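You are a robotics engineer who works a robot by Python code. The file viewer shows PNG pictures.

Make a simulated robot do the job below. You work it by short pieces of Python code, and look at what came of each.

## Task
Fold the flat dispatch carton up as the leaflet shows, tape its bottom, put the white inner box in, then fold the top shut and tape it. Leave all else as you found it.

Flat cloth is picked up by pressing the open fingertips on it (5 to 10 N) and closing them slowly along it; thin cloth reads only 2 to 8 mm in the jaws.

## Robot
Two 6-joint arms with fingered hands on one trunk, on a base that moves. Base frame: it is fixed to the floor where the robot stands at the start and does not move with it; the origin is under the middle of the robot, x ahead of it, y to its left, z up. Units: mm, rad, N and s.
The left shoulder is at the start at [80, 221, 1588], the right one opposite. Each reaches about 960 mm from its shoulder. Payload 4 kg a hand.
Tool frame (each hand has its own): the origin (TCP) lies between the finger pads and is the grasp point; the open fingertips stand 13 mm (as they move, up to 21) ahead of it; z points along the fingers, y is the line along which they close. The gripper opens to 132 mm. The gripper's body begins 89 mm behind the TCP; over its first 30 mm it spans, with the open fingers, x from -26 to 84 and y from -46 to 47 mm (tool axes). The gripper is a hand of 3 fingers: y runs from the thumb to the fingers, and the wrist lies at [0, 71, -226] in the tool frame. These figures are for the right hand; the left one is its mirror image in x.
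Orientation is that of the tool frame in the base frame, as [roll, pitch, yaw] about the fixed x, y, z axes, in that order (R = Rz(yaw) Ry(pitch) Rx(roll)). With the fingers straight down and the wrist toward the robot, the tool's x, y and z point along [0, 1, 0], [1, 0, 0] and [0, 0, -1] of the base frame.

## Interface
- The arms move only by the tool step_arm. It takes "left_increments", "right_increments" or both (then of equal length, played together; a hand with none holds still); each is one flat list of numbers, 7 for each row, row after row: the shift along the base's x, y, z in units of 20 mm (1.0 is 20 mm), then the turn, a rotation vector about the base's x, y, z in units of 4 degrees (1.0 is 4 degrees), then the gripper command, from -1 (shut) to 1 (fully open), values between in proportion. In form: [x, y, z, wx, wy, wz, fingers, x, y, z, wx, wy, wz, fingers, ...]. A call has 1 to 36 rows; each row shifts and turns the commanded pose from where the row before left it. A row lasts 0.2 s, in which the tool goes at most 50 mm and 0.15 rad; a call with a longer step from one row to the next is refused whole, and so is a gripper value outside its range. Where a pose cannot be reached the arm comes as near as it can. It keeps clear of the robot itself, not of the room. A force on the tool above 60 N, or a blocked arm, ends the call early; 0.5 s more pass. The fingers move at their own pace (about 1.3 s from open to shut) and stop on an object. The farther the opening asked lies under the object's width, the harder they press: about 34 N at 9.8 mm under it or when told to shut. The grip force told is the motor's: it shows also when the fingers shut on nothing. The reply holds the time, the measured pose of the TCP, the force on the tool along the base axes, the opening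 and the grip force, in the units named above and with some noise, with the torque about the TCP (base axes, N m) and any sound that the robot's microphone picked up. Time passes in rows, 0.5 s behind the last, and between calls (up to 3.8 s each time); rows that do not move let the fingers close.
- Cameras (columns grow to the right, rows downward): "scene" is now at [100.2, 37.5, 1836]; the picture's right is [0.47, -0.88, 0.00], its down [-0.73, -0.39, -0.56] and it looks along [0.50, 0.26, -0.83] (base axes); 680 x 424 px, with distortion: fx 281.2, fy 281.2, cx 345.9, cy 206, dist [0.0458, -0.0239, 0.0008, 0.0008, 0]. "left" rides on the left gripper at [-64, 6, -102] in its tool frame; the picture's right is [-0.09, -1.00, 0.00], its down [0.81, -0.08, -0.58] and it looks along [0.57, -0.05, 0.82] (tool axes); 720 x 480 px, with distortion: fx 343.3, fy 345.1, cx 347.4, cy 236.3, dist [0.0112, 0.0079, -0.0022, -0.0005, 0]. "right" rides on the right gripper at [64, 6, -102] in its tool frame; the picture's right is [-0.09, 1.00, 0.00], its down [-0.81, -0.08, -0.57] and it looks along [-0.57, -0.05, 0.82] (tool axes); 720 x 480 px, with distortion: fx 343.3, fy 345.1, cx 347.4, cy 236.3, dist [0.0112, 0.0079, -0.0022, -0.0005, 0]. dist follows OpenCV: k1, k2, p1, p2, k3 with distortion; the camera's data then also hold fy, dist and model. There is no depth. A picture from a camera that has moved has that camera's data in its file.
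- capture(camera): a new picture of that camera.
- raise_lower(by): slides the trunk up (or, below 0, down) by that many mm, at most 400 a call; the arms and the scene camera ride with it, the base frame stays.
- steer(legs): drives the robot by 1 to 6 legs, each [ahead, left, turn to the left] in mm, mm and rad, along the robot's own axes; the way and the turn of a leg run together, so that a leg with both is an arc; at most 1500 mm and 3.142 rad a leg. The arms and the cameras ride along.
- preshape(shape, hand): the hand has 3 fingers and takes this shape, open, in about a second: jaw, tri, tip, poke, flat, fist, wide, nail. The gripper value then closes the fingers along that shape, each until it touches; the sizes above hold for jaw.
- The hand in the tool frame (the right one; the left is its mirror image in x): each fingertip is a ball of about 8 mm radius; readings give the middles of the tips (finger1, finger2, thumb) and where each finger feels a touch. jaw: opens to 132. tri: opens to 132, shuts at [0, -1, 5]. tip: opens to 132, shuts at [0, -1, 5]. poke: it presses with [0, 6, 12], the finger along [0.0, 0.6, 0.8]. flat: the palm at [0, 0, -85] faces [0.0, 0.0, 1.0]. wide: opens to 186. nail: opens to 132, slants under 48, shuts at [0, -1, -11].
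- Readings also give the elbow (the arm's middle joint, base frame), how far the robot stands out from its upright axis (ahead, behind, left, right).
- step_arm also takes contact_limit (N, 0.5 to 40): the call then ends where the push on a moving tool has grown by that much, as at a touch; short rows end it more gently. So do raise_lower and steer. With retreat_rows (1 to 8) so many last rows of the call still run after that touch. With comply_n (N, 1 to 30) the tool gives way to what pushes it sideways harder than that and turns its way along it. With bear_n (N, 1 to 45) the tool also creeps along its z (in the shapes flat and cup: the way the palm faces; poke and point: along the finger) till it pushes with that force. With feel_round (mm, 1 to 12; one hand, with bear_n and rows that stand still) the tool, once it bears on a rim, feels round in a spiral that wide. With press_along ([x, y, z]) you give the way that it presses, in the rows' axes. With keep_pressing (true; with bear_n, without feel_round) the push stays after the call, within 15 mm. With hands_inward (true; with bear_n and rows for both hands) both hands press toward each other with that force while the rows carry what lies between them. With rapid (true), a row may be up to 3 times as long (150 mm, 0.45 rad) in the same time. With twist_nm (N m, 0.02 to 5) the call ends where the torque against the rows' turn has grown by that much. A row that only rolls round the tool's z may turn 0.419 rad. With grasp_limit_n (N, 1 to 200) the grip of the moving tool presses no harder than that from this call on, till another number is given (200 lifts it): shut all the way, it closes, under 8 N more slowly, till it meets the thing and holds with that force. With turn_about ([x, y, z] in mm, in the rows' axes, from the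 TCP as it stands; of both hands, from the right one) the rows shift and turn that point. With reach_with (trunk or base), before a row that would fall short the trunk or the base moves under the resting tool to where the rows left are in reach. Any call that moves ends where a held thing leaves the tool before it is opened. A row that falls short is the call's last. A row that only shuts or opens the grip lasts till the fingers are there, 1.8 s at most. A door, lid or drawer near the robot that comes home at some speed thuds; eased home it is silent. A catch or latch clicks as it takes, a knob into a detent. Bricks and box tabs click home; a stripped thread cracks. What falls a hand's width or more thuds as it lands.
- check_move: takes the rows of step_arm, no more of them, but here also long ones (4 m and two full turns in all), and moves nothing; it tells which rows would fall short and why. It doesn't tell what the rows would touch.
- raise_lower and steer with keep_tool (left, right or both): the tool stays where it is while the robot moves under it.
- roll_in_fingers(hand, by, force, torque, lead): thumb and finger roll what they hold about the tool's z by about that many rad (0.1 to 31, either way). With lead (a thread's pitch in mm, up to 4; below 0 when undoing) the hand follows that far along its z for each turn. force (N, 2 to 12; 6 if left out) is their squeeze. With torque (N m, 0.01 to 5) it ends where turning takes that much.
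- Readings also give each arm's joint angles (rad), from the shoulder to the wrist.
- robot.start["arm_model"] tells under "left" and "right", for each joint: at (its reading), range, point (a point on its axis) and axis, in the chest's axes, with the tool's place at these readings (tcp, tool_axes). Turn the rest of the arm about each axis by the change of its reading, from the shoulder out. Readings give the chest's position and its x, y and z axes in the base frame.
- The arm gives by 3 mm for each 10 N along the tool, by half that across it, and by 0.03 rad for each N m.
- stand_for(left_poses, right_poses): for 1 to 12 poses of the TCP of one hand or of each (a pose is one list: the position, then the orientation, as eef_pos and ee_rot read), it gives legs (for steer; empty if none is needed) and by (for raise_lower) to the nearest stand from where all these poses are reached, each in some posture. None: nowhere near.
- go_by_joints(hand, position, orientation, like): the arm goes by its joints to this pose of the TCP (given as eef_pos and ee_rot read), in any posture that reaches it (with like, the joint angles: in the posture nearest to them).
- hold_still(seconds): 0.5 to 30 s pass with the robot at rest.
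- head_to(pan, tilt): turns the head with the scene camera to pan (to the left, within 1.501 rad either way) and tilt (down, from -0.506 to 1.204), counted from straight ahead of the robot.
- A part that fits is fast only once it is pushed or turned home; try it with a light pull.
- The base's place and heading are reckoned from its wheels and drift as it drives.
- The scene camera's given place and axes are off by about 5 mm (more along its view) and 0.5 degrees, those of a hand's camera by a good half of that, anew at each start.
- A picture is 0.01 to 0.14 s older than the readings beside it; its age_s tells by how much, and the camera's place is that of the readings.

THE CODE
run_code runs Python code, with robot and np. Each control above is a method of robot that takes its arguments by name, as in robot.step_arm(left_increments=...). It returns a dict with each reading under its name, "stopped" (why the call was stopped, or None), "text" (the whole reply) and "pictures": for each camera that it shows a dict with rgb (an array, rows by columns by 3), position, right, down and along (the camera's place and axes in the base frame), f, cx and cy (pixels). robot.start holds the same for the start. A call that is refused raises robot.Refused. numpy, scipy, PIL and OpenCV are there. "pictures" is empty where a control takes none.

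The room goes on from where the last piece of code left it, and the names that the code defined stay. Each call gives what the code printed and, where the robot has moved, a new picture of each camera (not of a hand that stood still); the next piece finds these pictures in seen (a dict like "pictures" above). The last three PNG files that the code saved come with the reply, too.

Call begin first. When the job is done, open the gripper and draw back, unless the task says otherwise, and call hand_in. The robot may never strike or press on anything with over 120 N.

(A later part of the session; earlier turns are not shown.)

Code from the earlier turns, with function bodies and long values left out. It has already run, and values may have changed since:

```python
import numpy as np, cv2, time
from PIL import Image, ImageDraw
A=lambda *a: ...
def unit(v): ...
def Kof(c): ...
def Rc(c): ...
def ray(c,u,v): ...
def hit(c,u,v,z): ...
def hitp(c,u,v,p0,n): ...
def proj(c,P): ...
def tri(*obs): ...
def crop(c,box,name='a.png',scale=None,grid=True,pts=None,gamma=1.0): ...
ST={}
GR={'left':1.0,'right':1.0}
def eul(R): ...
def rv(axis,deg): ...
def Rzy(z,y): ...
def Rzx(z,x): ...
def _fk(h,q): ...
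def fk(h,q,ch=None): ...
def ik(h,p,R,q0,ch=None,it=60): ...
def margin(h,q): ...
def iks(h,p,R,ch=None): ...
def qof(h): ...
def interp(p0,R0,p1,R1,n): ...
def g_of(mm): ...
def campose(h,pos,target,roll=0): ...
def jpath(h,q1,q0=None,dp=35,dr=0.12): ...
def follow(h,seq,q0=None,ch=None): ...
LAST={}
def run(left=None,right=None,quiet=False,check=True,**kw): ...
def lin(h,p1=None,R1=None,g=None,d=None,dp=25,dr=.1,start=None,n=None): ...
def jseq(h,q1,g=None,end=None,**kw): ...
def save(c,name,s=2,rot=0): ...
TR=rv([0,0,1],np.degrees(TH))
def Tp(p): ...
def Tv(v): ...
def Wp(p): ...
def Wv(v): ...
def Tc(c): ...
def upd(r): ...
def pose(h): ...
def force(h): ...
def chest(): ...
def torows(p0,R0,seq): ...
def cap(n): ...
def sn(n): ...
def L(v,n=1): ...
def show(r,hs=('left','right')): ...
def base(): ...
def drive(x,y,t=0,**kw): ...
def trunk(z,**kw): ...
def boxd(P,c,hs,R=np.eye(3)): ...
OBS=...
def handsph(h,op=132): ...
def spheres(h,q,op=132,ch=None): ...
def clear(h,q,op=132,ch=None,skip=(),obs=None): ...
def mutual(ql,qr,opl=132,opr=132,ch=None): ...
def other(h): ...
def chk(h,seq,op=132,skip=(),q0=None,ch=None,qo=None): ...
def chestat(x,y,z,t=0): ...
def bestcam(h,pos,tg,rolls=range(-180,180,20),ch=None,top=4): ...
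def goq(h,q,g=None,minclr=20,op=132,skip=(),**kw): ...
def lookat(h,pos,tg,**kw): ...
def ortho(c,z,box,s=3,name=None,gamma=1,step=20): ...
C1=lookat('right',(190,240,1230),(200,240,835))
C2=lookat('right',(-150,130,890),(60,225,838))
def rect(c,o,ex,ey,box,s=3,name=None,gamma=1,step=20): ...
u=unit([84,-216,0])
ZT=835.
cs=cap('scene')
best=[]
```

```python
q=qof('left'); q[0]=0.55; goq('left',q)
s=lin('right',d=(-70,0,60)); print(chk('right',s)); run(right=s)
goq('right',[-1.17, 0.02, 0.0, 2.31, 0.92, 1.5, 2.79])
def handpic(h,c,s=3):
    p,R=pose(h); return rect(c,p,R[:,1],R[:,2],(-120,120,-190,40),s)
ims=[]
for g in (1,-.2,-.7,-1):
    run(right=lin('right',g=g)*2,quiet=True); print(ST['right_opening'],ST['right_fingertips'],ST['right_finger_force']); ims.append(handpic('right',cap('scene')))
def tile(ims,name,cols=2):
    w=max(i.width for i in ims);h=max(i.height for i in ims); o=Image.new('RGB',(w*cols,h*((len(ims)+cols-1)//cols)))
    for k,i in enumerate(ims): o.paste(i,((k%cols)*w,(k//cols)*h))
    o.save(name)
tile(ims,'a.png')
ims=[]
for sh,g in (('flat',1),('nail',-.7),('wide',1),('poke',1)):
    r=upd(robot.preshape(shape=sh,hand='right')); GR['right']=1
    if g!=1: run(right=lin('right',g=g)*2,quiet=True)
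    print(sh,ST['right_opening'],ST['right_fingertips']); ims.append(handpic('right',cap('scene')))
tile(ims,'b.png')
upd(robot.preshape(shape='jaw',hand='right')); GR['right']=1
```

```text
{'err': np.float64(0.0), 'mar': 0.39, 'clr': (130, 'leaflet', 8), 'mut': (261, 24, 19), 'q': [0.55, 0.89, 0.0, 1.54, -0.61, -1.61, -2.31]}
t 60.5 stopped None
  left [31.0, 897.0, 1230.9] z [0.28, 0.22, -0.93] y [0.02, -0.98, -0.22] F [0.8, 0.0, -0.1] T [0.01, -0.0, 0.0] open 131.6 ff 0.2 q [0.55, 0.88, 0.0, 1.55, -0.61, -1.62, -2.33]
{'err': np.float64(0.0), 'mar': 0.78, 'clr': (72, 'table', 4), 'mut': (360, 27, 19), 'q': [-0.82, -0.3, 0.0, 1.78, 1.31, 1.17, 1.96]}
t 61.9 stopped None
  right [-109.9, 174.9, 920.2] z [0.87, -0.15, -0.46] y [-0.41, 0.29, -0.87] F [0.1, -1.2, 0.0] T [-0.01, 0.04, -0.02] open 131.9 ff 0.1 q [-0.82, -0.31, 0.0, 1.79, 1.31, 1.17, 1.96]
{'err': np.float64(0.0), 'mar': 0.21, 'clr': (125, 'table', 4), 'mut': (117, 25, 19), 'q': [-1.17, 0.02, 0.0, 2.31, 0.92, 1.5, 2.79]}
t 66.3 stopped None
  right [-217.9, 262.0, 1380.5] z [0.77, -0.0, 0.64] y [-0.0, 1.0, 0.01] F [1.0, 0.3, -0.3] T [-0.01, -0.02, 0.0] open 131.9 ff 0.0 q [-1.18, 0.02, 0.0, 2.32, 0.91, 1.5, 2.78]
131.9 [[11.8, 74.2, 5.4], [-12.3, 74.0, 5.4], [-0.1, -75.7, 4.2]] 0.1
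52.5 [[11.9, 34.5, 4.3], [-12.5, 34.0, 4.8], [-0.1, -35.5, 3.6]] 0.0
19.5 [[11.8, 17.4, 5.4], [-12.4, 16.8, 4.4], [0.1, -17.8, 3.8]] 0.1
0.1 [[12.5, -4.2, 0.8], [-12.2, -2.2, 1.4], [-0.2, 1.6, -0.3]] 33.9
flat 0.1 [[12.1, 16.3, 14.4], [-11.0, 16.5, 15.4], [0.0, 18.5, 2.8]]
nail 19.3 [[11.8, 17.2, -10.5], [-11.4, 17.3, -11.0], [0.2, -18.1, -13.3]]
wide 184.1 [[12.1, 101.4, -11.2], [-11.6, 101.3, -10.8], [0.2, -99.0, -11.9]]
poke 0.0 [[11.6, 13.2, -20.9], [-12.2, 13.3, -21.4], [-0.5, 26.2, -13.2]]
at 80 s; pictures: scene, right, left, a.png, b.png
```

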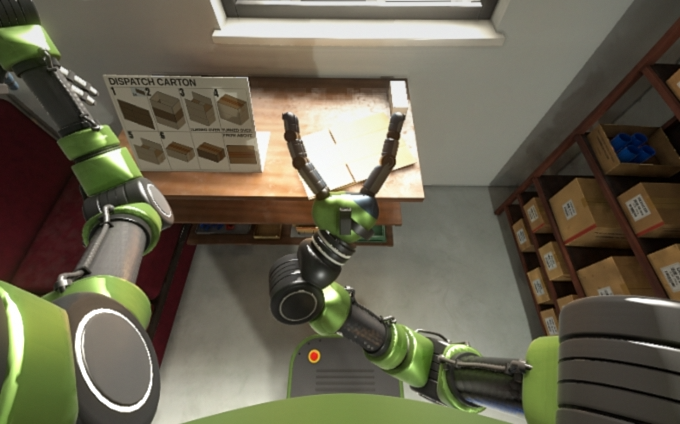

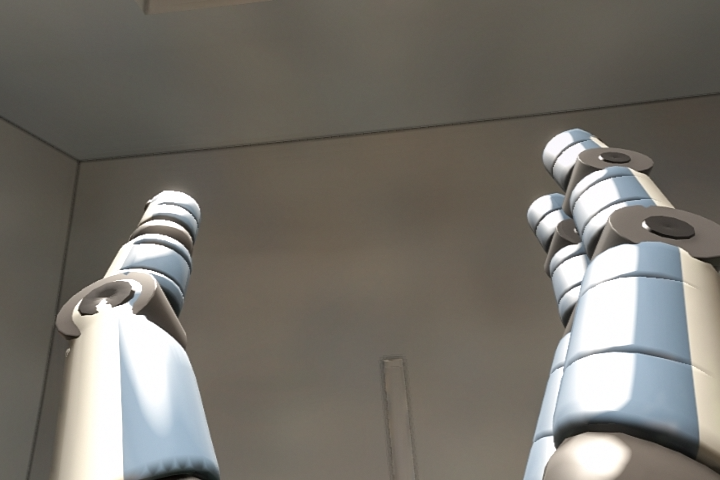

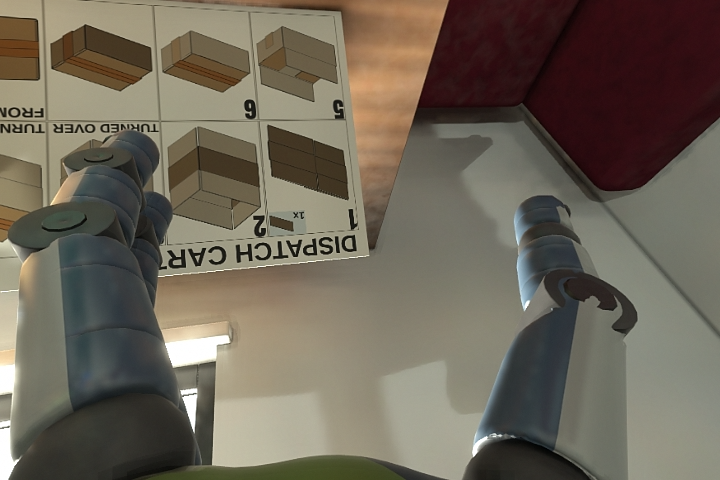

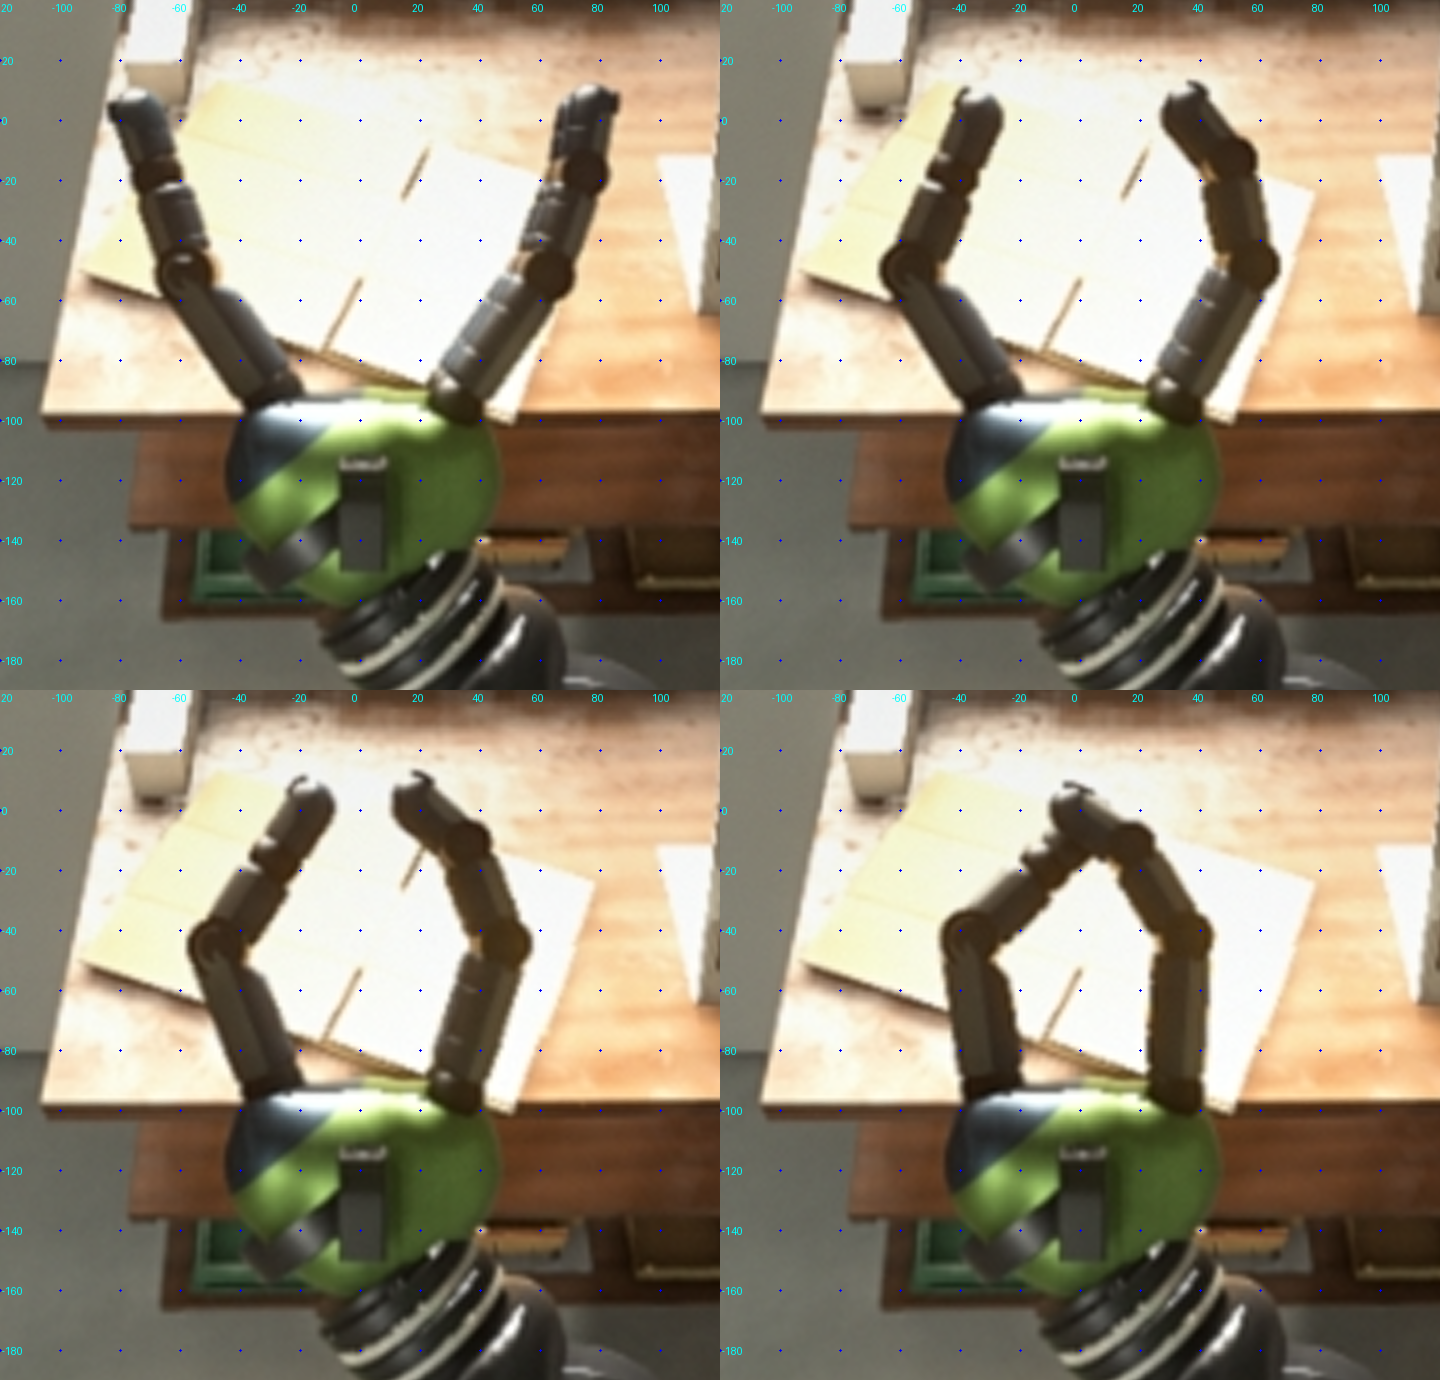

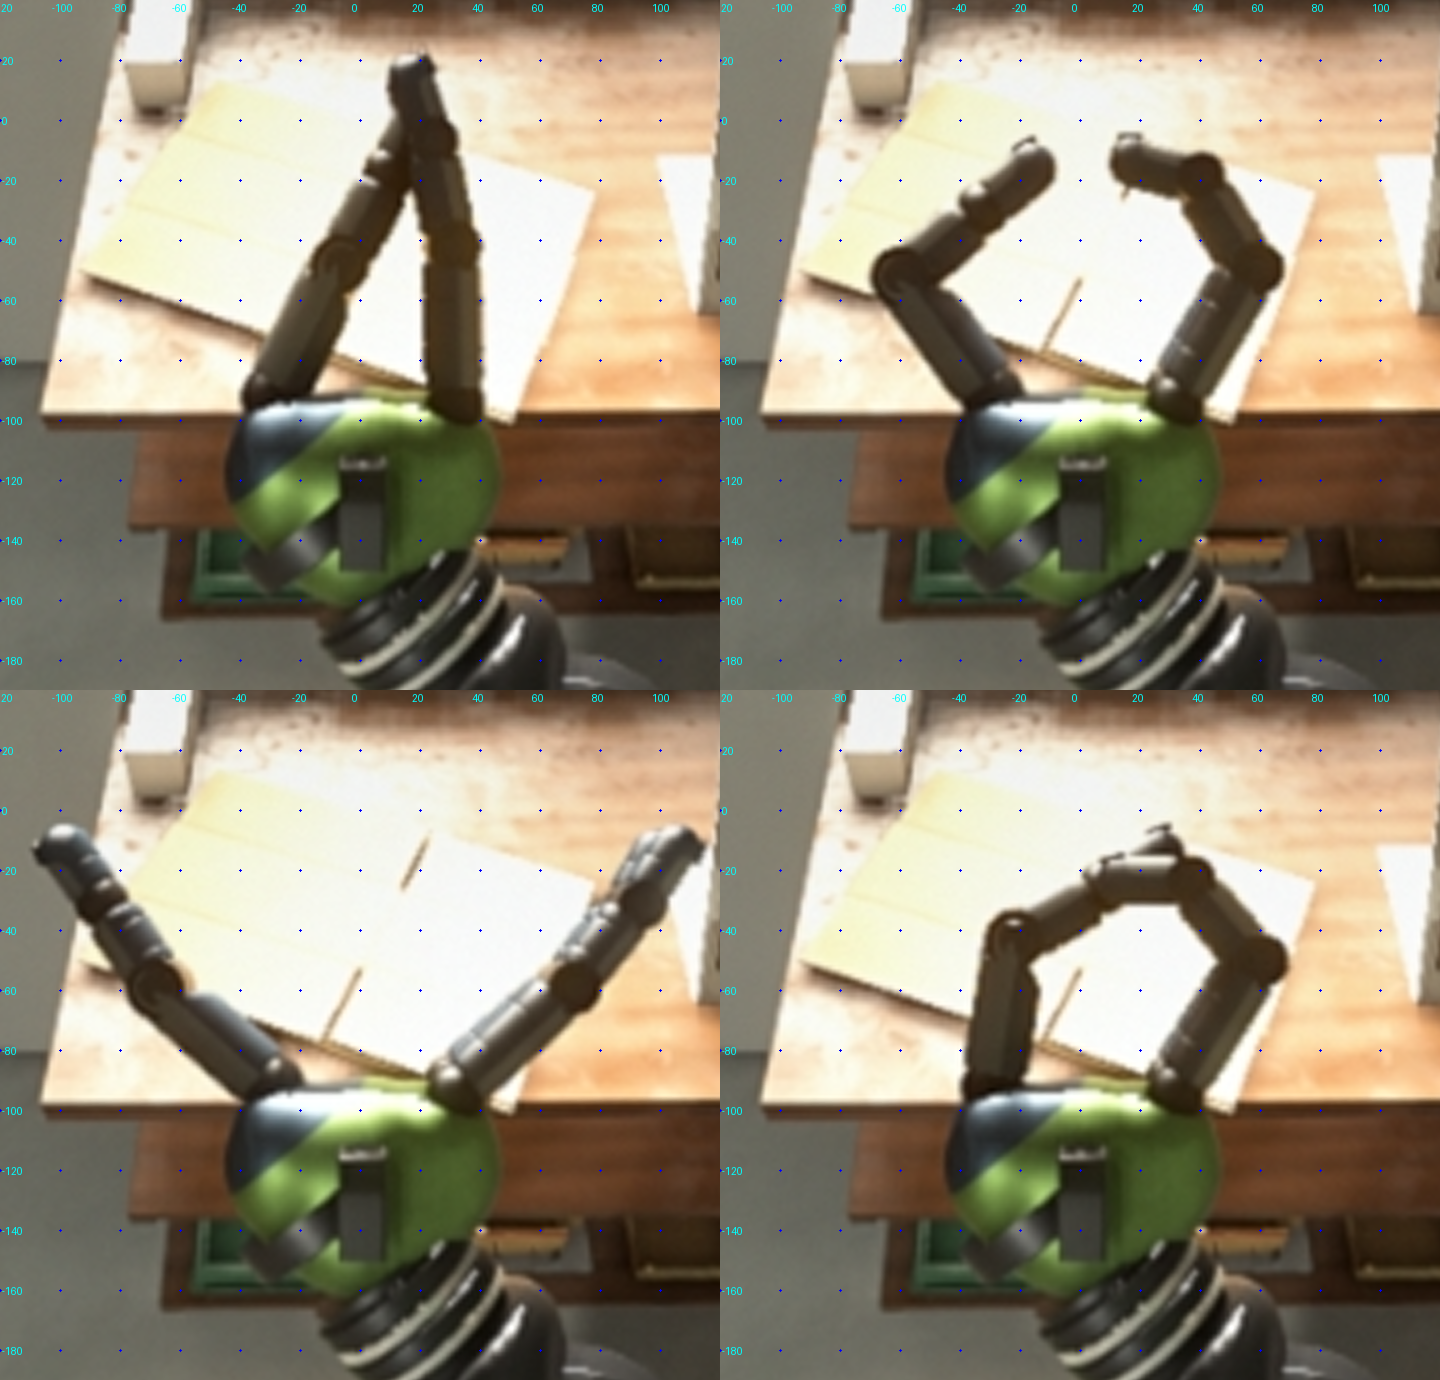

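```python
lib7 = r'''
def handsph(h,op=132):
    s=1 if h=='right' else -1; o=op/2+8
    kn=np.interp(op,[0,20,50,132,186],[36,48,58,62,72]); tz=np.interp(op,[132,186],[5,-11])
    S=[]
    for x,sy in((12,1),(-12,1),(0,-1)):
        S+=[(x,sy*o,tz,9),(x,sy*(o*.5+kn*.5+3),-22+(tz-5)/2,11),(x,sy*kn,-50,11),(x,sy*(kn+30)/2,-72,11)]
    S+=[(0,16,-118,30),(0,-16,-118,30),(0,10,-140,34),(0,35,-180,40),(s*68,6,-116,16),(s*68,6,-145,14),(s*50,-15,-150,14)]
    return A(S)
def ikall(h,p,R,ch=None):
    out=[]
    for a in (-2,0,2):
      for b in (-1,1):
        for c in (-2,0,2):
            q,ep,er=ik(h,p,R,[0,0.5,0,1.3,a,b,c],ch,35)
            if ep<1 and er<.01 and not any(np.abs(q-o).max()<.15 for o in out): out.append(q)
    return out
def plan(h,seq,ch=None,op=132,skip=()):
    """all postures in which the whole seq is reached: (min margin, min |q6|, q start, q end, clearance)"""
    o=[]
    for q in ikall(h,seq[0][0],seq[0][1],ch):
        f=follow(h,seq,q,ch)
        if max(e for _,e,_ in f)<1.5 and max(e for _,_,e in f)<.015:
            Q=A([x[0] for x in f]); jump=np.abs(np.diff(Q,axis=0)).max() if len(Q)>1 else 0
            o.append(dict(mar=round(min(margin(h,x) for x in Q),2),sing=round(float(np.abs(Q[:,5]).min()),2),jump=round(float(jump),2),q0=L(Q[0],2),q1=L(Q[-1],2),clr=min(clear(h,x,op,ch,skip) for x in Q[::max(1,len(Q)//8)])))
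    return sorted(o,key=lambda d:-d['mar'])
def arc(p,R,c,axis,deg,n,g=0):
    return [(A(c)+rv(axis,deg*k/n)@(A(p)-A(c)),rv(axis,deg*k/n)@R,g) for k in range(n+1)]
'''
open('lib7.py','w').write(lib7); exec(lib7)
ph=np.radians(21.3); u=A(np.sin(ph),-np.cos(ph),0); w=A(np.cos(ph),np.sin(ph),0); Z=A(0,0,1)
cen0=A(196,241.5,ZT); cen1=A(70,149,ZT); pin=cen1-105*w+5*Z; far=cen1+140*w
for bx,by,cz in ((-520,130,1400),(-520,130,1250),(-600,130,1300),(-450,200,1400)):
  ch=chestat(bx,by,cz); print(bx,by,cz)
  for h in('right','left'):
    for sg in(1,-1):
        s=arc(pin,Rzy(w,sg*Z),far,-u,90,12)
        print('  ',h,sg,plan(h,s,ch,10))
print(s[-1])
```

```text
-520 130 1400
   right 1 []
   right -1 []
   left 1 []
   left -1 []
-520 130 1250
   right 1 []
   right -1 []
   left 1 []
   left -1 [{'mar': 0.24, 'sing': 1.25, 'jump': 0.23, 'q0': [-1.01, 0.04, 0.0, 1.32, -2.29, -1.56, -1.29], 'q1': [-0.29, 1.02, 0.0, 1.35, -0.42, -1.77, -2.69], 'clr': (12, 'table', 0)}, {'mar': 0.14, 'sing': 1.26, 'jump': 0.23, 'q0': [-1.01, 0.04, 0.0, 1.32, 0.85, 1.56, 1.85], 'q1': [-0.29, 1.02, 0.0, 1.35, 2.72, 1.77, 0.45], 'clr': (12, 'table', 0)}]
-600 130 1300
   right 1 []
   right -1 []
   left 1 []
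   left -1 [{'mar': 0.4, 'sing': 1.13, 'jump': 0.33, 'q0': [-0.85, 0.26, 0.0, 0.88, -2.34, -1.6, -1.02], 'q1': [-0.26, 1.16, 0.0, 0.87, -0.39, -1.45, -2.58], 'clr': (12, 'table', 0)}, {'mar': 0.11, 'sing': 1.13, 'jump': 0.33, 'q0': [-0.85, 0.26, 0.0, 0.88, 0.8, 1.6, 2.12], 'q1': [-0.26, 1.16, 0.0, 0.87, 2.75, 1.45, 0.56], 'clr': (12, 'table', 0)}]
-450 200 1400
   right 1 []
   right -1 []
   left 1 []
   left -1 []
(array([ 205.095,  201.671, 1080.   ]), array([[ 0.363, -0.932, -0.   ],
       [-0.932, -0.363, -0.   ],
       [-0.   ,  0.   , -1.   ]]), 0)
at 80 s; pictures: none, as the robot has not moved
```

```python
cs_=A(200,200,ZT+140)
for bx,by,cz in ((-600,130,1300),(-520,130,1250),(-450,100,1300),(-400,100,1350)):
  ch=chestat(bx,by,cz); print(bx,by,cz)
  sl=[(cs_-u*d+u*85,Rzy(u,-w),0) for d in np.linspace(320,120,8)]
  sr=[(cs_+u*d-u*85,Rzy(-u,-w),0) for d in np.linspace(320,120,8)]
  print('  L',plan('left',sl,ch,50)); print('  R',plan('right',sr,ch,50))
  for sg in(1,-1):
    sd=[(cen0+(cen1-cen0)*t+Z*25,Rzy(-Z,sg*u),0) for t in np.linspace(0,1,5)]
    print('  drag',sg,plan('right',sd,ch))
```

```text
-600 130 1300
  L [{'mar': 1.02, 'sing': 0.62, 'jump': 0.05, 'q0': [0.48, 0.47, 0.0, 1.18, -1.63, 0.98, 0.1], 'q1': [0.12, 0.52, 0.0, 1.1, -1.65, 0.62, 0.1], 'clr': (44, 'leaflet', 18)}]
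  R []
  drag 1 []
  drag -1 []
-520 130 1250
  L [{'mar': 0.89, 'sing': 0.7, 'jump': 0.06, 'q0': [0.56, 0.29, 0.0, 1.61, -1.75, 1.09, 0.37], 'q1': [0.14, 0.3, 0.0, 1.59, -1.97, 0.7, 0.51], 'clr': (44, 'leaflet', 18)}, {'mar': 0.23, 'sing': 0.7, 'jump': 0.06, 'q0': [0.56, 0.29, 0.0, 1.61, 1.39, -1.09, -2.77], 'q1': [0.14, 0.3, 0.0, 1.59, 1.17, -0.7, -2.63], 'clr': (44, 'leaflet', 18)}]
  R []
  drag 1 []
  drag -1 []
-450 100 1300
  L [{'mar': 0.8, 'sing': 0.76, 'jump': 0.07, 'q0': [0.7, 0.16, 0.0, 1.63, -1.66, 1.21, 0.24], 'q1': [0.23, 0.11, 0.0, 1.7, -1.83, 0.76, 0.35], 'clr': (44, 'leaflet', 18)}, {'mar': 0.1, 'sing': 0.76, 'jump': 0.07, 'q0': [0.7, 0.16, 0.0, 1.63, 1.48, -1.21, -2.9], 'q1': [0.23, 0.11, 0.0, 1.7, 1.32, -0.76, -2.79], 'clr': (44, 'leaflet', 18)}]
  R []
  drag 1 [{'mar': 0.12, 'sing': 1.57, 'jump': 0.3, 'q0': [-0.46, 0.9, 0.0, 0.74, 0.69, -1.57, 1.69], 'q1': [-0.41, 0.41, 0.0, 1.61, 0.74, -1.88, 1.9], 'clr': (11, 'table', 8)}, {'mar': 0.12, 'sing': 1.57, 'jump': 0.3, 'q0': [-0.46, 0.9, 0.0, 0.74, -2.45, 1.57, -1.45], 'q1': [-0.41, 0.41, 0.0, 1.61, -2.4, 1.88, -1.24], 'clr': (11, 'table', 8)}]
  drag -1 []
-400 100 1350
  L [{'mar': 0.73, 'sing': 0.77, 'jump': 0.08, 'q0': [0.78, 0.06, 0.0, 1.62, -1.6, 1.28, 0.11], 'q1': [0.26, -0.03, 0.0, 1.71, -1.69, 0.77, 0.16], 'clr': (44, 'leaflet', 18)}]
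  R []
  drag 1 [{'mar': 0.21, 'sing': 1.56, 'jump': 0.24, 'q0': [-0.5, 0.71, 0.0, 0.95, 0.69, -1.56, 1.73], 'q1': [-0.46, 0.25, 0.0, 1.69, 0.72, -1.8, 1.88], 'clr': (11, 'table', 8)}, {'mar': 0.21, 'sing': 1.56, 'jump': 0.24, 'q0': [-0.5, 0.71, 0.0, 0.95, -2.45, 1.56, -1.41], 'q1': [-0.46, 0.25, 0.0, 1.69, -2.42, 1.8, -1.26], 'clr': (11, 'table', 8)}]
  drag -1 []
at 80 s; pictures: none, as the robot has not moved
```

```python
def brief(o): return [(d['mar'],d['sing'],d['clr'][:2],d['q0']) for d in o[:1]]
for bx,by,cz,t in ((-380,0,1250,0),(-350,-20,1250,.37),(-400,-40,1250,.37),(-350,-20,1320,.37),(-400,50,1200,0)):
  ch=chestat(bx,by,cz,t); print(bx,by,cz,t)
  sl=[(cs_-u*d+u*85,Rzy(u,-w),0) for d in np.linspace(310,120,8)]
  sr=[(cs_+u*d-u*85,Rzy(-u,-w),0) for d in np.linspace(310,120,8)]
  print('  L',brief(plan('left',sl,ch,50))); print('  R',brief(plan('right',sr,ch,50)))
  s=arc(pin,Rzy(w,-Z),far,-u,90,12)
  print('  hold',brief(plan('left',s[-1:],ch,10)))
```

```text
-380 0 1250 0
  L [(0.56, 1.07, (44, 'leaflet'), [0.94, 0.24, 0.0, 1.67, -1.61, 1.45, 0.35])]
  R [(0.72, 0.98, (56, 'table'), [0.04, 0.64, 0.0, 1.05, -1.61, 1.29, 0.12])]
  hold []
-350 -20 1250 0.37
  L [(0.63, 1.02, (44, 'leaflet'), [0.5, 0.35, 0.0, 1.53, -1.63, 1.38, 0.31])]
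  R [(0.66, 0.99, (56, 'table'), [0.47, 0.33, 0.0, 1.55, -1.64, 1.35, 0.32])]
  hold [(0.02, 1.98, (130, 'table'), [-0.45, 0.82, 0.0, 1.83, -0.31, -1.98, -2.92])]
-400 -40 1250 0.37
  L [(0.68, 1.0, (44, 'leaflet'), [0.45, 0.48, 0.0, 1.32, -1.63, 1.33, 0.23])]
  R [(0.71, 0.97, (56, 'table'), [0.42, 0.46, 0.0, 1.34, -1.64, 1.3, 0.25])]
  hold [(0.1, 1.87, (164, 'table'), [-0.4, 0.9, 0.0, 1.63, -0.27, -1.87, -2.91])]
-350 -20 1320 0.37
  L [(0.64, 0.99, (44, 'leaflet'), [0.5, 0.33, 0.0, 1.35, -1.59, 1.37, 0.11])]
  R [(0.67, 0.96, (56, 'table'), [0.47, 0.31, 0.0, 1.37, -1.6, 1.34, 0.11])]
  hold [(0.13, 1.86, (170, 'table'), [-0.45, 0.67, 0.0, 1.84, -0.29, -1.86, -2.87])]
-400 50 1200 0
  L [(0.55, 1.0, (44, 'leaflet'), [0.84, 0.22, 0.0, 1.86, -1.68, 1.37, 0.52])]
  R [(0.64, 1.09, (56, 'table'), [0.12, 0.73, 0.0, 1.03, -1.61, 1.37, 0.2])]
  hold []
at 80 s; pictures: none, as the robot has not moved
```

```python
chB=chestat(-400,-40,1280,.37)
for bx,by,cz,t in ((-560,-102,1280,.37),(-640,-133,1280,.37)):
  ch=chestat(bx,by,cz,t); print(bx,by,cz,t)
  for h,angs in(('left',(0,-20,-35)),('right',(0,20,35))):
    for a in angs:
        s=arc(pin,Rzy(rv(Z,a)@w,-Z),far,-u,90,10)
        print('  ',h,a,brief(plan(h,s,ch,10)),' hold at B',brief(plan(h,s[-1:],chB,10)))
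for sg in(1,-1):
  for y in (u,w,unit(u+w),unit(u-w)):
    sd=[(cen0+(cen1-cen0)*t+Z*25,Rzy(-Z,sg*y),0) for t in np.linspace(0,1,4)]
    print('  drag',L(sg*y,2),brief(plan('right',sd,chB)))
```

```text
-560 -102 1280 0.37
   left 0 [(0.14, 0.62, (12, 'table'), [-0.67, -0.03, 0.0, 1.31, -2.6, -1.17, -0.71])]  hold at B [(0.11, 1.82, (180, 'table'), [-0.4, 0.84, 0.0, 1.64, -0.26, -1.82, -2.89])]
   left -20 []  hold at B [(0.25, 1.75, (170, 'table'), [-0.26, 0.77, 0.0, 1.75, 0.08, -1.75, -2.7])]
   left -35 [(0.05, 0.21, (13, 'table'), [-0.27, -0.1, 0.0, 1.38, -0.3, 1.04, -2.76])]  hold at B [(0.37, 1.64, (166, 'table'), [-0.16, 0.69, 0.0, 1.79, 0.33, -1.64, -2.57])]
   right 0 [(0.16, 0.65, (12, 'table'), [-0.71, -0.01, 0.0, 1.28, -2.58, -1.19, -0.73])]  hold at B [(0.13, 1.81, (164, 'table'), [-0.43, 0.85, 0.0, 1.62, -0.28, -1.81, -2.87])]
   right 20 []  hold at B [(0.27, 1.74, (142, 'table'), [-0.29, 0.78, 0.0, 1.73, 0.07, -1.74, -2.68])]
   right 35 [(0.02, 0.17, (8, 'table'), [-0.31, -0.08, 0.0, 1.36, -0.27, 1.03, -2.8])]  hold at B [(0.38, 1.63, (130, 'table'), [-0.2, 0.7, 0.0, 1.78, 0.31, -1.63, -2.56])]
-640 -133 1280 0.37
   left 0 []  hold at B [(0.11, 1.82, (180, 'table'), [-0.4, 0.84, 0.0, 1.64, -0.26, -1.82, -2.89])]
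   left -20 []  hold at B [(0.25, 1.75, (170, 'table'), [-0.26, 0.77, 0.0, 1.75, 0.08, -1.75, -2.7])]
   left -35 []  hold at B [(0.37, 1.64, (166, 'table'), [-0.16, 0.69, 0.0, 1.79, 0.33, -1.64, -2.57])]
   right 0 []  hold at B [(0.13, 1.81, (164, 'table'), [-0.43, 0.85, 0.0, 1.62, -0.28, -1.81, -2.87])]
   right 20 []  hold at B [(0.27, 1.74, (142, 'table'), [-0.29, 0.78, 0.0, 1.73, 0.07, -1.74, -2.68])]
   right 35 []  hold at B [(0.38, 1.63, (130, 'table'), [-0.2, 0.7, 0.0, 1.78, 0.31, -1.63, -2.56])]
  drag [0.36, -0.93, 0.0] [(0.21, 1.6, (11, 'table'), [-0.33, 0.71, 0.0, 1.17, 0.65, -1.6, 2.01])]
  drag [0.93, 0.36, 0.0] []
  drag [0.92, -0.4, 0.0] []
  drag [-0.4, -0.92, 0.0] [(0.14, 1.31, (11, 'table'), [-0.39, 0.59, 0.0, 1.37, 0.26, -1.31, 2.77])]
  drag [-0.36, 0.93, -0.0] []
  drag [-0.93, -0.36, -0.0] [(0.31, 1.33, (11, 'table'), [-0.49, 0.6, 0.0, 1.36, -0.32, -1.33, -2.68])]
  drag [-0.92, 0.4, -0.0] [(0.11, 1.64, (11, 'table'), [-0.55, 0.73, 0.0, 1.13, -0.68, -1.64, -1.94])]
  drag [0.4, 0.92, -0.0] []
at 80 s; pictures: none, as the robot has not moved
```

```python
drive(-400,-40,.37); trunk(1290)
Rd=Rzy(-Z,u)
o=plan('right',[(cen0+Z*150,Rd,0),(cen0+Z*80,Rd,0),(cen0+Z*25,Rd,0),(cen1+Z*25,Rd,0)]); print(o)
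s=jseq('right',A(o[0]['q0'])); print(chk('right',s))
print(clear('left',qof('left')))
```

```text
base (array([-405.928,  -36.44 ]), 0.347) None
chest [-403.659  -35.792 1290.2  ] None
[{'mar': 0.22, 'sing': 1.56, 'jump': 0.71, 'q0': [-0.34, 0.85, 0.0, 1.25, 0.67, -1.78, 2.15], 'q1': [-0.36, 0.31, 0.0, 1.79, 0.67, -1.78, 2.16], 'clr': (11, 'table', 4)}, {'mar': 0.22, 'sing': 1.56, 'jump': 0.71, 'q0': [-0.34, 0.85, 0.0, 1.25, -2.47, 1.78, -1.0], 'q1': [-0.36, 0.31, 0.0, 1.79, -2.47, 1.78, -0.98], 'clr': (11, 'table', 4)}]
{'err': np.float64(0.1), 'mar': 0.23, 'clr': (112, 'leaflet', 8), 'mut': (103, 21, 4), 'q': [-0.34, 0.85, 0.0, 1.25, 0.67, -1.78, 2.15]}
(208, 'leaflet', 0)
at 85 s; pictures: scene, right, left
```

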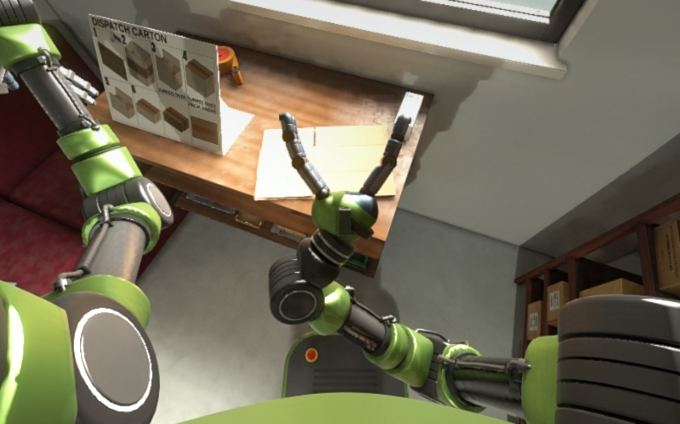

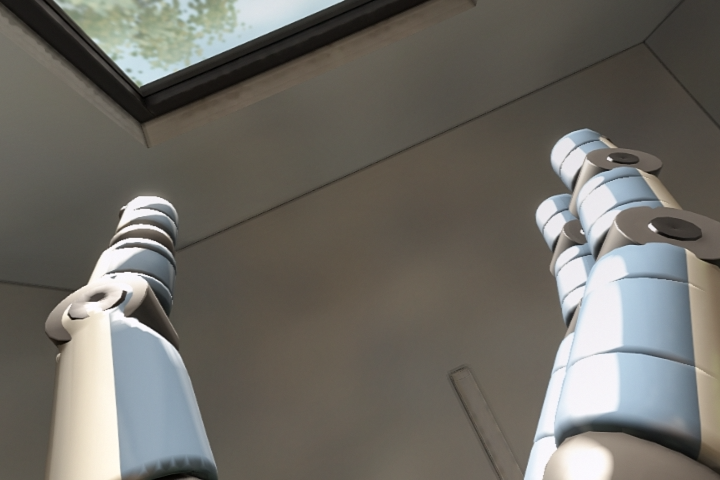

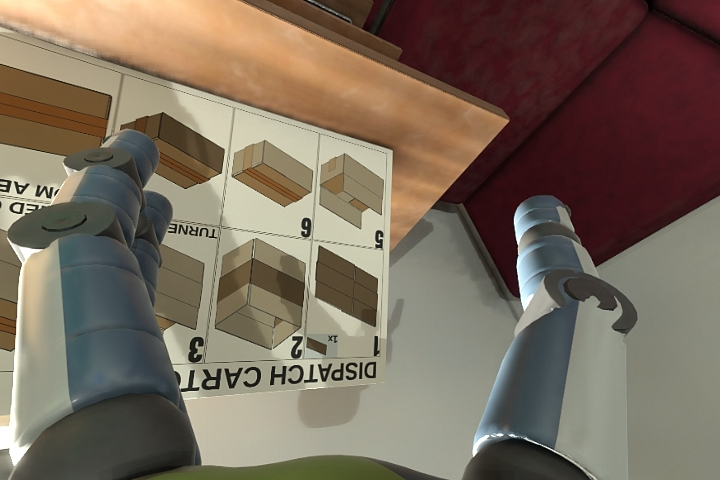

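```python
def gj(h,q,minclr=30,op=132,skip=(),p=None,R=None):
    q=A(q); q0=qof(h)
    Q=[q0+(q-q0)*t for t in np.linspace(0,1,25)]
    c=min(clear(h,x,op,None,skip) for x in Q); qo=qof(other(h))
    m=min(mutual(x,qo) if h=='left' else mutual(qo,x) for x in Q); print('gj',c,m)
    assert c[0]>=minclr and m[0]>=25
    if p is None: p,R,_=fk(h,q)
    r=upd(robot.go_by_joints(hand=h,position=Wp(p).tolist(),orientation=eul(TR@R),like=q.tolist())); show(r,(h,)); return r
gj('right',o[0]['q0'],p=cen0+Z*150,R=Rd)
S4=cap('scene'); ortho(S4,840,(-100,640,-100,640),2,'a.png',step=40)
```

```text
gj (114, 'leaflet', 8) (103, 21, 4)
t 89.4 stopped None
  right [194.4, 241.8, 984.5] z [-0.0, 0.0, -1.0] y [0.37, -0.93, -0.0] F [-0.4, 0.3, -0.2] T [-0.0, -0.01, 0.01] open 131.6 ff 0.0 q [-0.34, 0.83, 0.0, 1.29, 0.68, -1.8, 2.16]
at 89 s; pictures: scene, right, a.png
```

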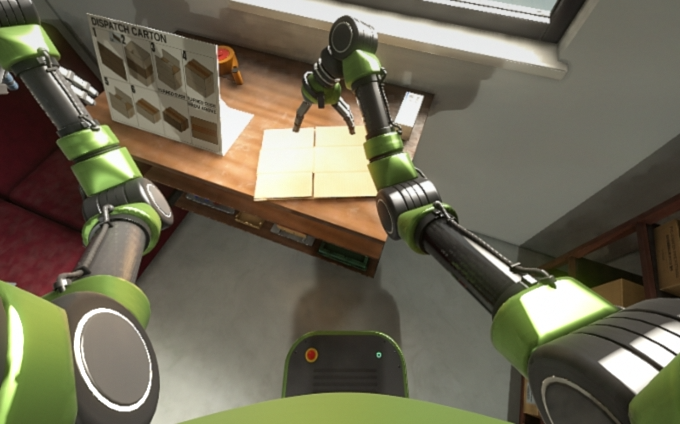

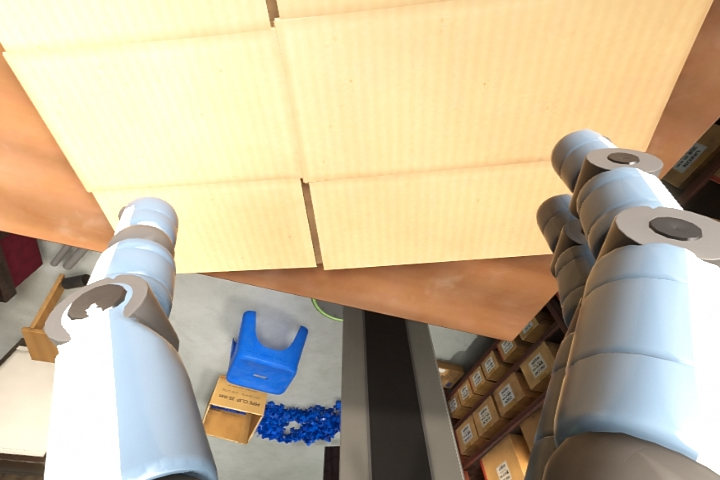

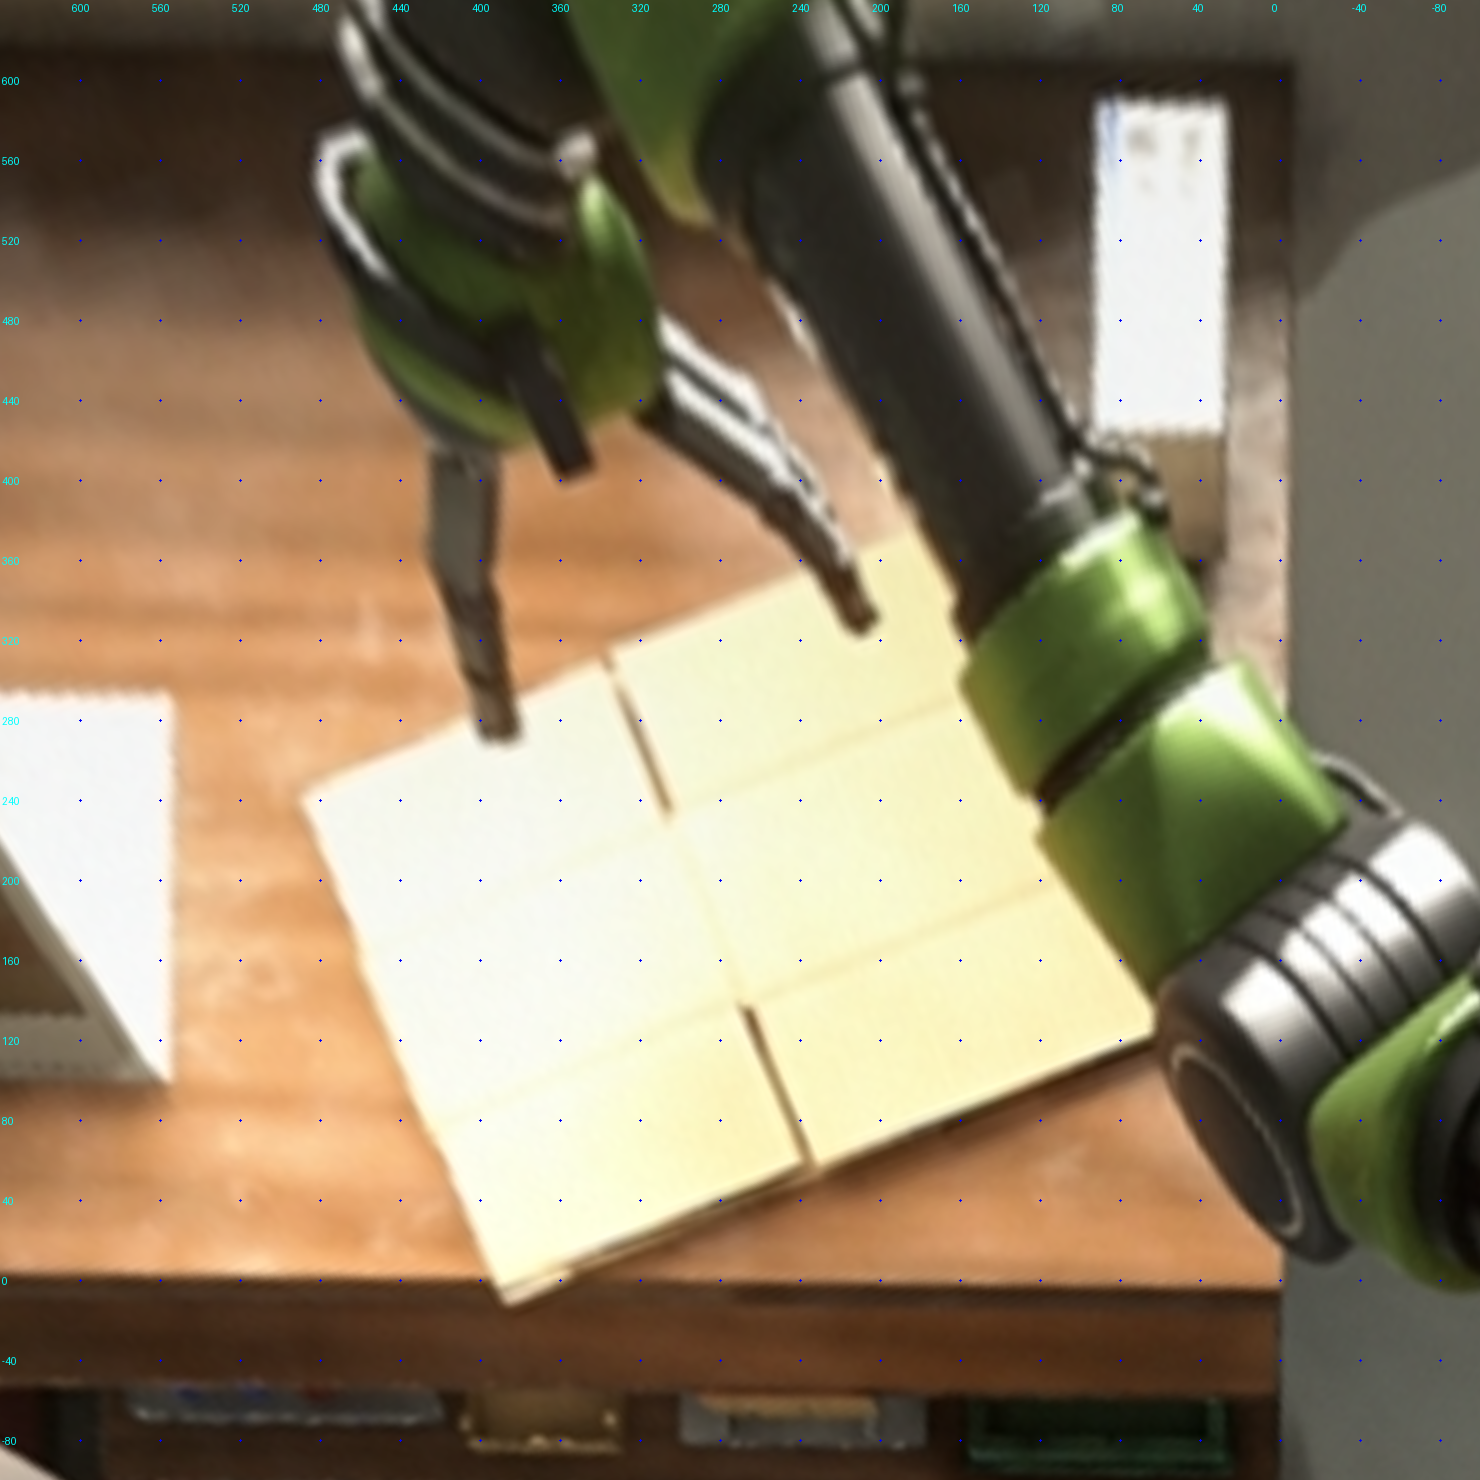

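```python
R5=sn('right'); print('floor things',hit(R5,300,405,0),hit(R5,275,320,200),hit(R5,330,310,200))
def still(h,t=.5):
    r=upd(robot.hold_still(seconds=t)); return force(h)
run(right=lin('right',cen0+Z*38,Rd))
print(still('right'))
for i in range(22):
    r=upd(robot.step_arm(right_increments=[0,0,-1/20,0,0,0,1]+[0,0,0,0,0,0,1]*2))
    f=force('right'); print(L(pose('right')[0]),L(f),{k:v for k,v in r.items() if 'touch' in k or 'mean' in k})
    if f[2]>4: break
```

```text
floor things [-1731.796   -19.121     0.   ] [-796.972  245.889  200.   ] [-684.884   58.043  200.   ]
t 90.9 stopped None
  right [198.1, 242.4, 873.0] z [0.0, 0.0, -1.0] y [0.37, -0.93, -0.0] F [0.3, -0.4, -0.2] T [-0.03, -0.01, 0.0] open 131.6 ff 0.1 q [-0.34, 0.73, 0.0, 1.14, 0.66, -1.6, 2.0]
[ 0.808 -0.408  1.   ]
[197.9, 242.3, 873.0] [-0.1, -0.1, -0.1] {'left_mean force': [-0.09, -0.42, -0.12], 'right_mean force': [0.2, 0.42, 0.02]}
[196.6, 241.8, 870.3] [-0.9, -0.4, -0.7] {'left_mean force': [-0.06, 0.17, -0.05], 'right_mean force': [0.42, -0.39, -0.32]}
[196.5, 241.8, 870.2] [-0.2, -0.2, -0.7] {'left_mean force': [-0.21, 0.0, -0.32], 'right_mean force': [0.1, 0.14, -0.01]}
[197.8, 241.5, 868.6] [0.2, 0.0, 0.5] {'left_mean force': [0.13, 0.08, 0.27], 'right_mean force': [0.47, 0.04, 0.06]}
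[196.0, 241.9, 867.5] [1.1, 0.9, -0.5] {'left_mean force': [0.2, -0.34, 0.11], 'right_mean force': [-0.17, 0.12, 0.15]}
[197.6, 241.6, 866.9] [-0.2, 0.2, 0.7] {'left_mean force': [0.12, 0.11, -0.11], 'right_mean force': [-0.41, 0.48, -0.01]}
[198.4, 240.5, 865.8] [0.7, 0.2, 0.7] {'left_mean force': [0.09, 0.16, -0.08], 'right_mean force': [0.05, 0.14, 0.39]}
[197.7, 241.7, 864.7] [-0.0, -0.1, 0.6] {'left_mean force': [-0.47, 0.23, -0.05], 'right_mean force': [-0.33, -0.2, 1.05], 'right_touch': [[11.9, 73.8, 12.2], [-11.8, 73.9, 11.9], None]}
[197.6, 242.0, 864.5] [0.4, 0.6, 2.8] {'left_mean force': [0.08, -0.06, -0.28], 'right_mean force': [-0.12, 0.38, 2.78], 'right_touch': [[12.3, 73.8, 12.7], [-12.1, 73.7, 13.5], [0.1, -74.9, 13.6]]}
[197.0, 242.0, 863.6] [-1.0, -0.2, 3.4] {'left_mean force': [-0.03, -0.09, -0.35], 'right_mean force': [0.06, 0.32, 3.7], 'right_touch': [[12.3, 74.1, 12.5], [-12.7, 73.9, 12.3], [0.2, -74.9, 12.2]]}
[196.9, 242.4, 863.1] [-1.0, 0.1, 6.1] {'left_mean force': [0.07, 0.19, -0.05], 'right_mean force': [-0.11, 0.1, 5.28], 'right_touch': [[12.2, 74.0, 12.5], [-11.4, 73.5, 10.9], [0.5, -75.3, 12.6]]}
at 100 s; pictures: scene, right
```

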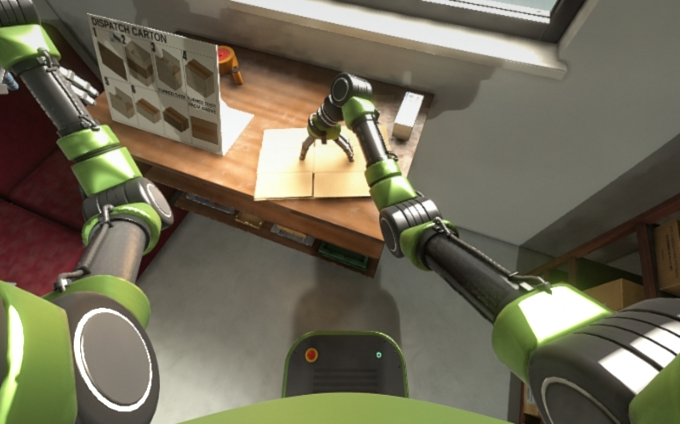

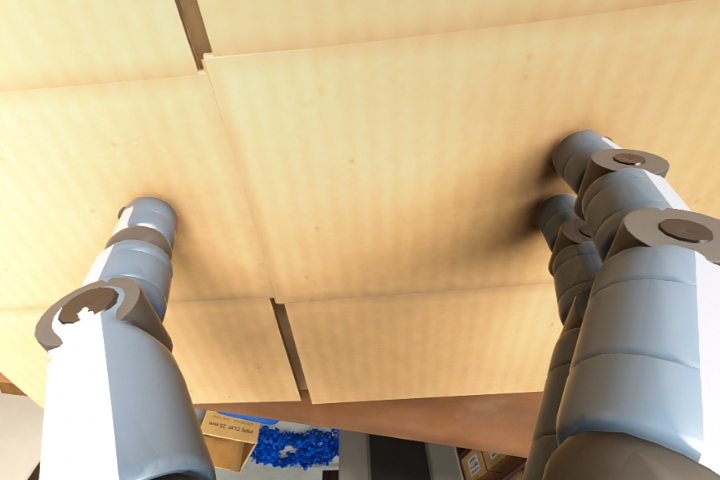

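```python
def mf(h): return Tv(ST[h+'_mean force'])
def still(h,t=.6):
    r=upd(robot.hold_still(seconds=t)); return Tv(r.get(h+'_mean force',r[h+'_wrist_force']))
def rrows(d=(0,0,0),wv=(0,0,0),g=1,n=1,rest=0):
    return [float(x) for x in (list(Wv(d)/20/n)+list(Wv(wv)/4/n)+[g])*n+[0,0,0,0,0,0,g]*rest]
def rel(left=None,right=None,quiet=False,**kw):
    a={}
    for h,x in(('left',left),('right',right)):
        if x is not None: a[h]=list(x)
    n=max(len(x) for x in a.values())
    for h,x in a.items():
        x+=[0,0,0,0,0,0,x[-1]]*((n-len(x))//7); GR[h]=x[-1]
    for k in [k for k in ST if 'touch' in k]: ST.pop(k)
    r=upd(robot.step_arm(**{h+'_increments':x for h,x in a.items()},**kw))
    if not quiet: show(r,tuple(a))
    return r
r=rel(right=rrows((-60,-44,0),n=10),bear_n=5)
```

```text
t 102.5 stopped None
  right [138.2, 198.4, 864.9] z [0.01, -0.0, -1.0] y [0.37, -0.93, 0.0] F [1.9, 1.6, 4.0] T [-0.07, -0.07, 0.02] open 131.6 ff 0.1 q [-0.35, 0.51, 0.0, 1.5, 0.66, -1.71, 2.09]
  + right_touch [[10.6, 73.9, 12.0], [-11.5, 74.3, 11.5], [-0.3, -74.7, 12.2]]
at 102 s; pictures: scene, right
```

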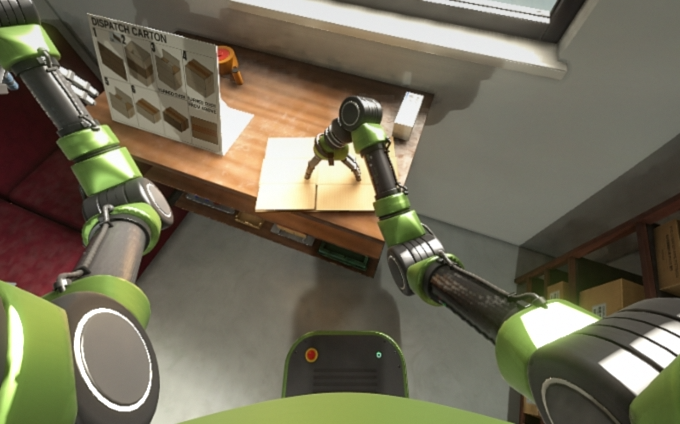

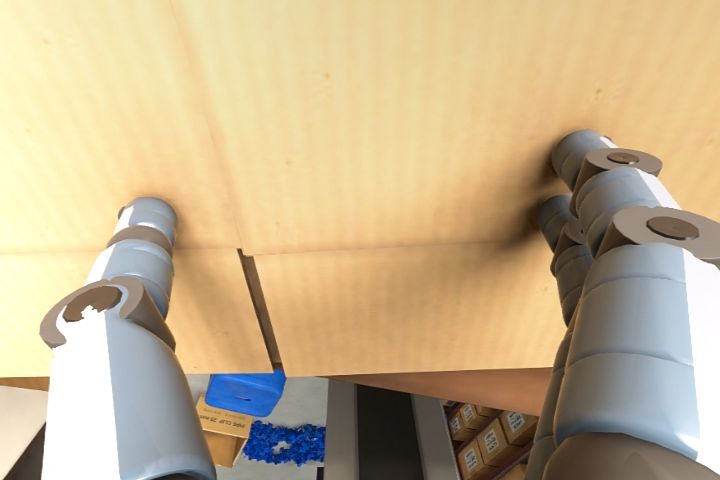

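```python
R6=sn('right')
a=hit(R6,238,248,852); b=hit(R6,284,376,852); a0=hit(R5,301,178,852); b0=hit(R5,325,268,852); print(a,b,a0,b0,a-a0,b-b0)
r=rel(right=rrows((0,0,0),n=4),bear_n=12,quiet=True)
r=rel(right=rrows((-40,-30,0),n=12),bear_n=12)
R7=cap('right'); save(R7,'a.png')
```

```text
[104.457 236.419 852.   ] [ 21.458 202.215 852.   ] [140.721 262.666 852.   ] [ 61.095 224.586 852.   ] [-36.264 -26.247   0.   ] [-39.637 -22.371   0.   ]
t 106.5 stopped None
  right [100.1, 169.5, 863.3] z [0.01, -0.0, -1.0] y [0.37, -0.93, 0.01] F [5.4, 2.9, 12.6] T [-0.23, -0.2, 0.14] open 131.4 ff 0.1 q [-0.36, 0.39, 0.0, 1.7, 0.66, -1.76, 2.13]
  + right_touch [[10.6, 74.5, 12.4], [-11.7, 73.3, 11.2], [0.9, -74.3, 10.9]]
at 107 s; pictures: scene, right, a.png
```

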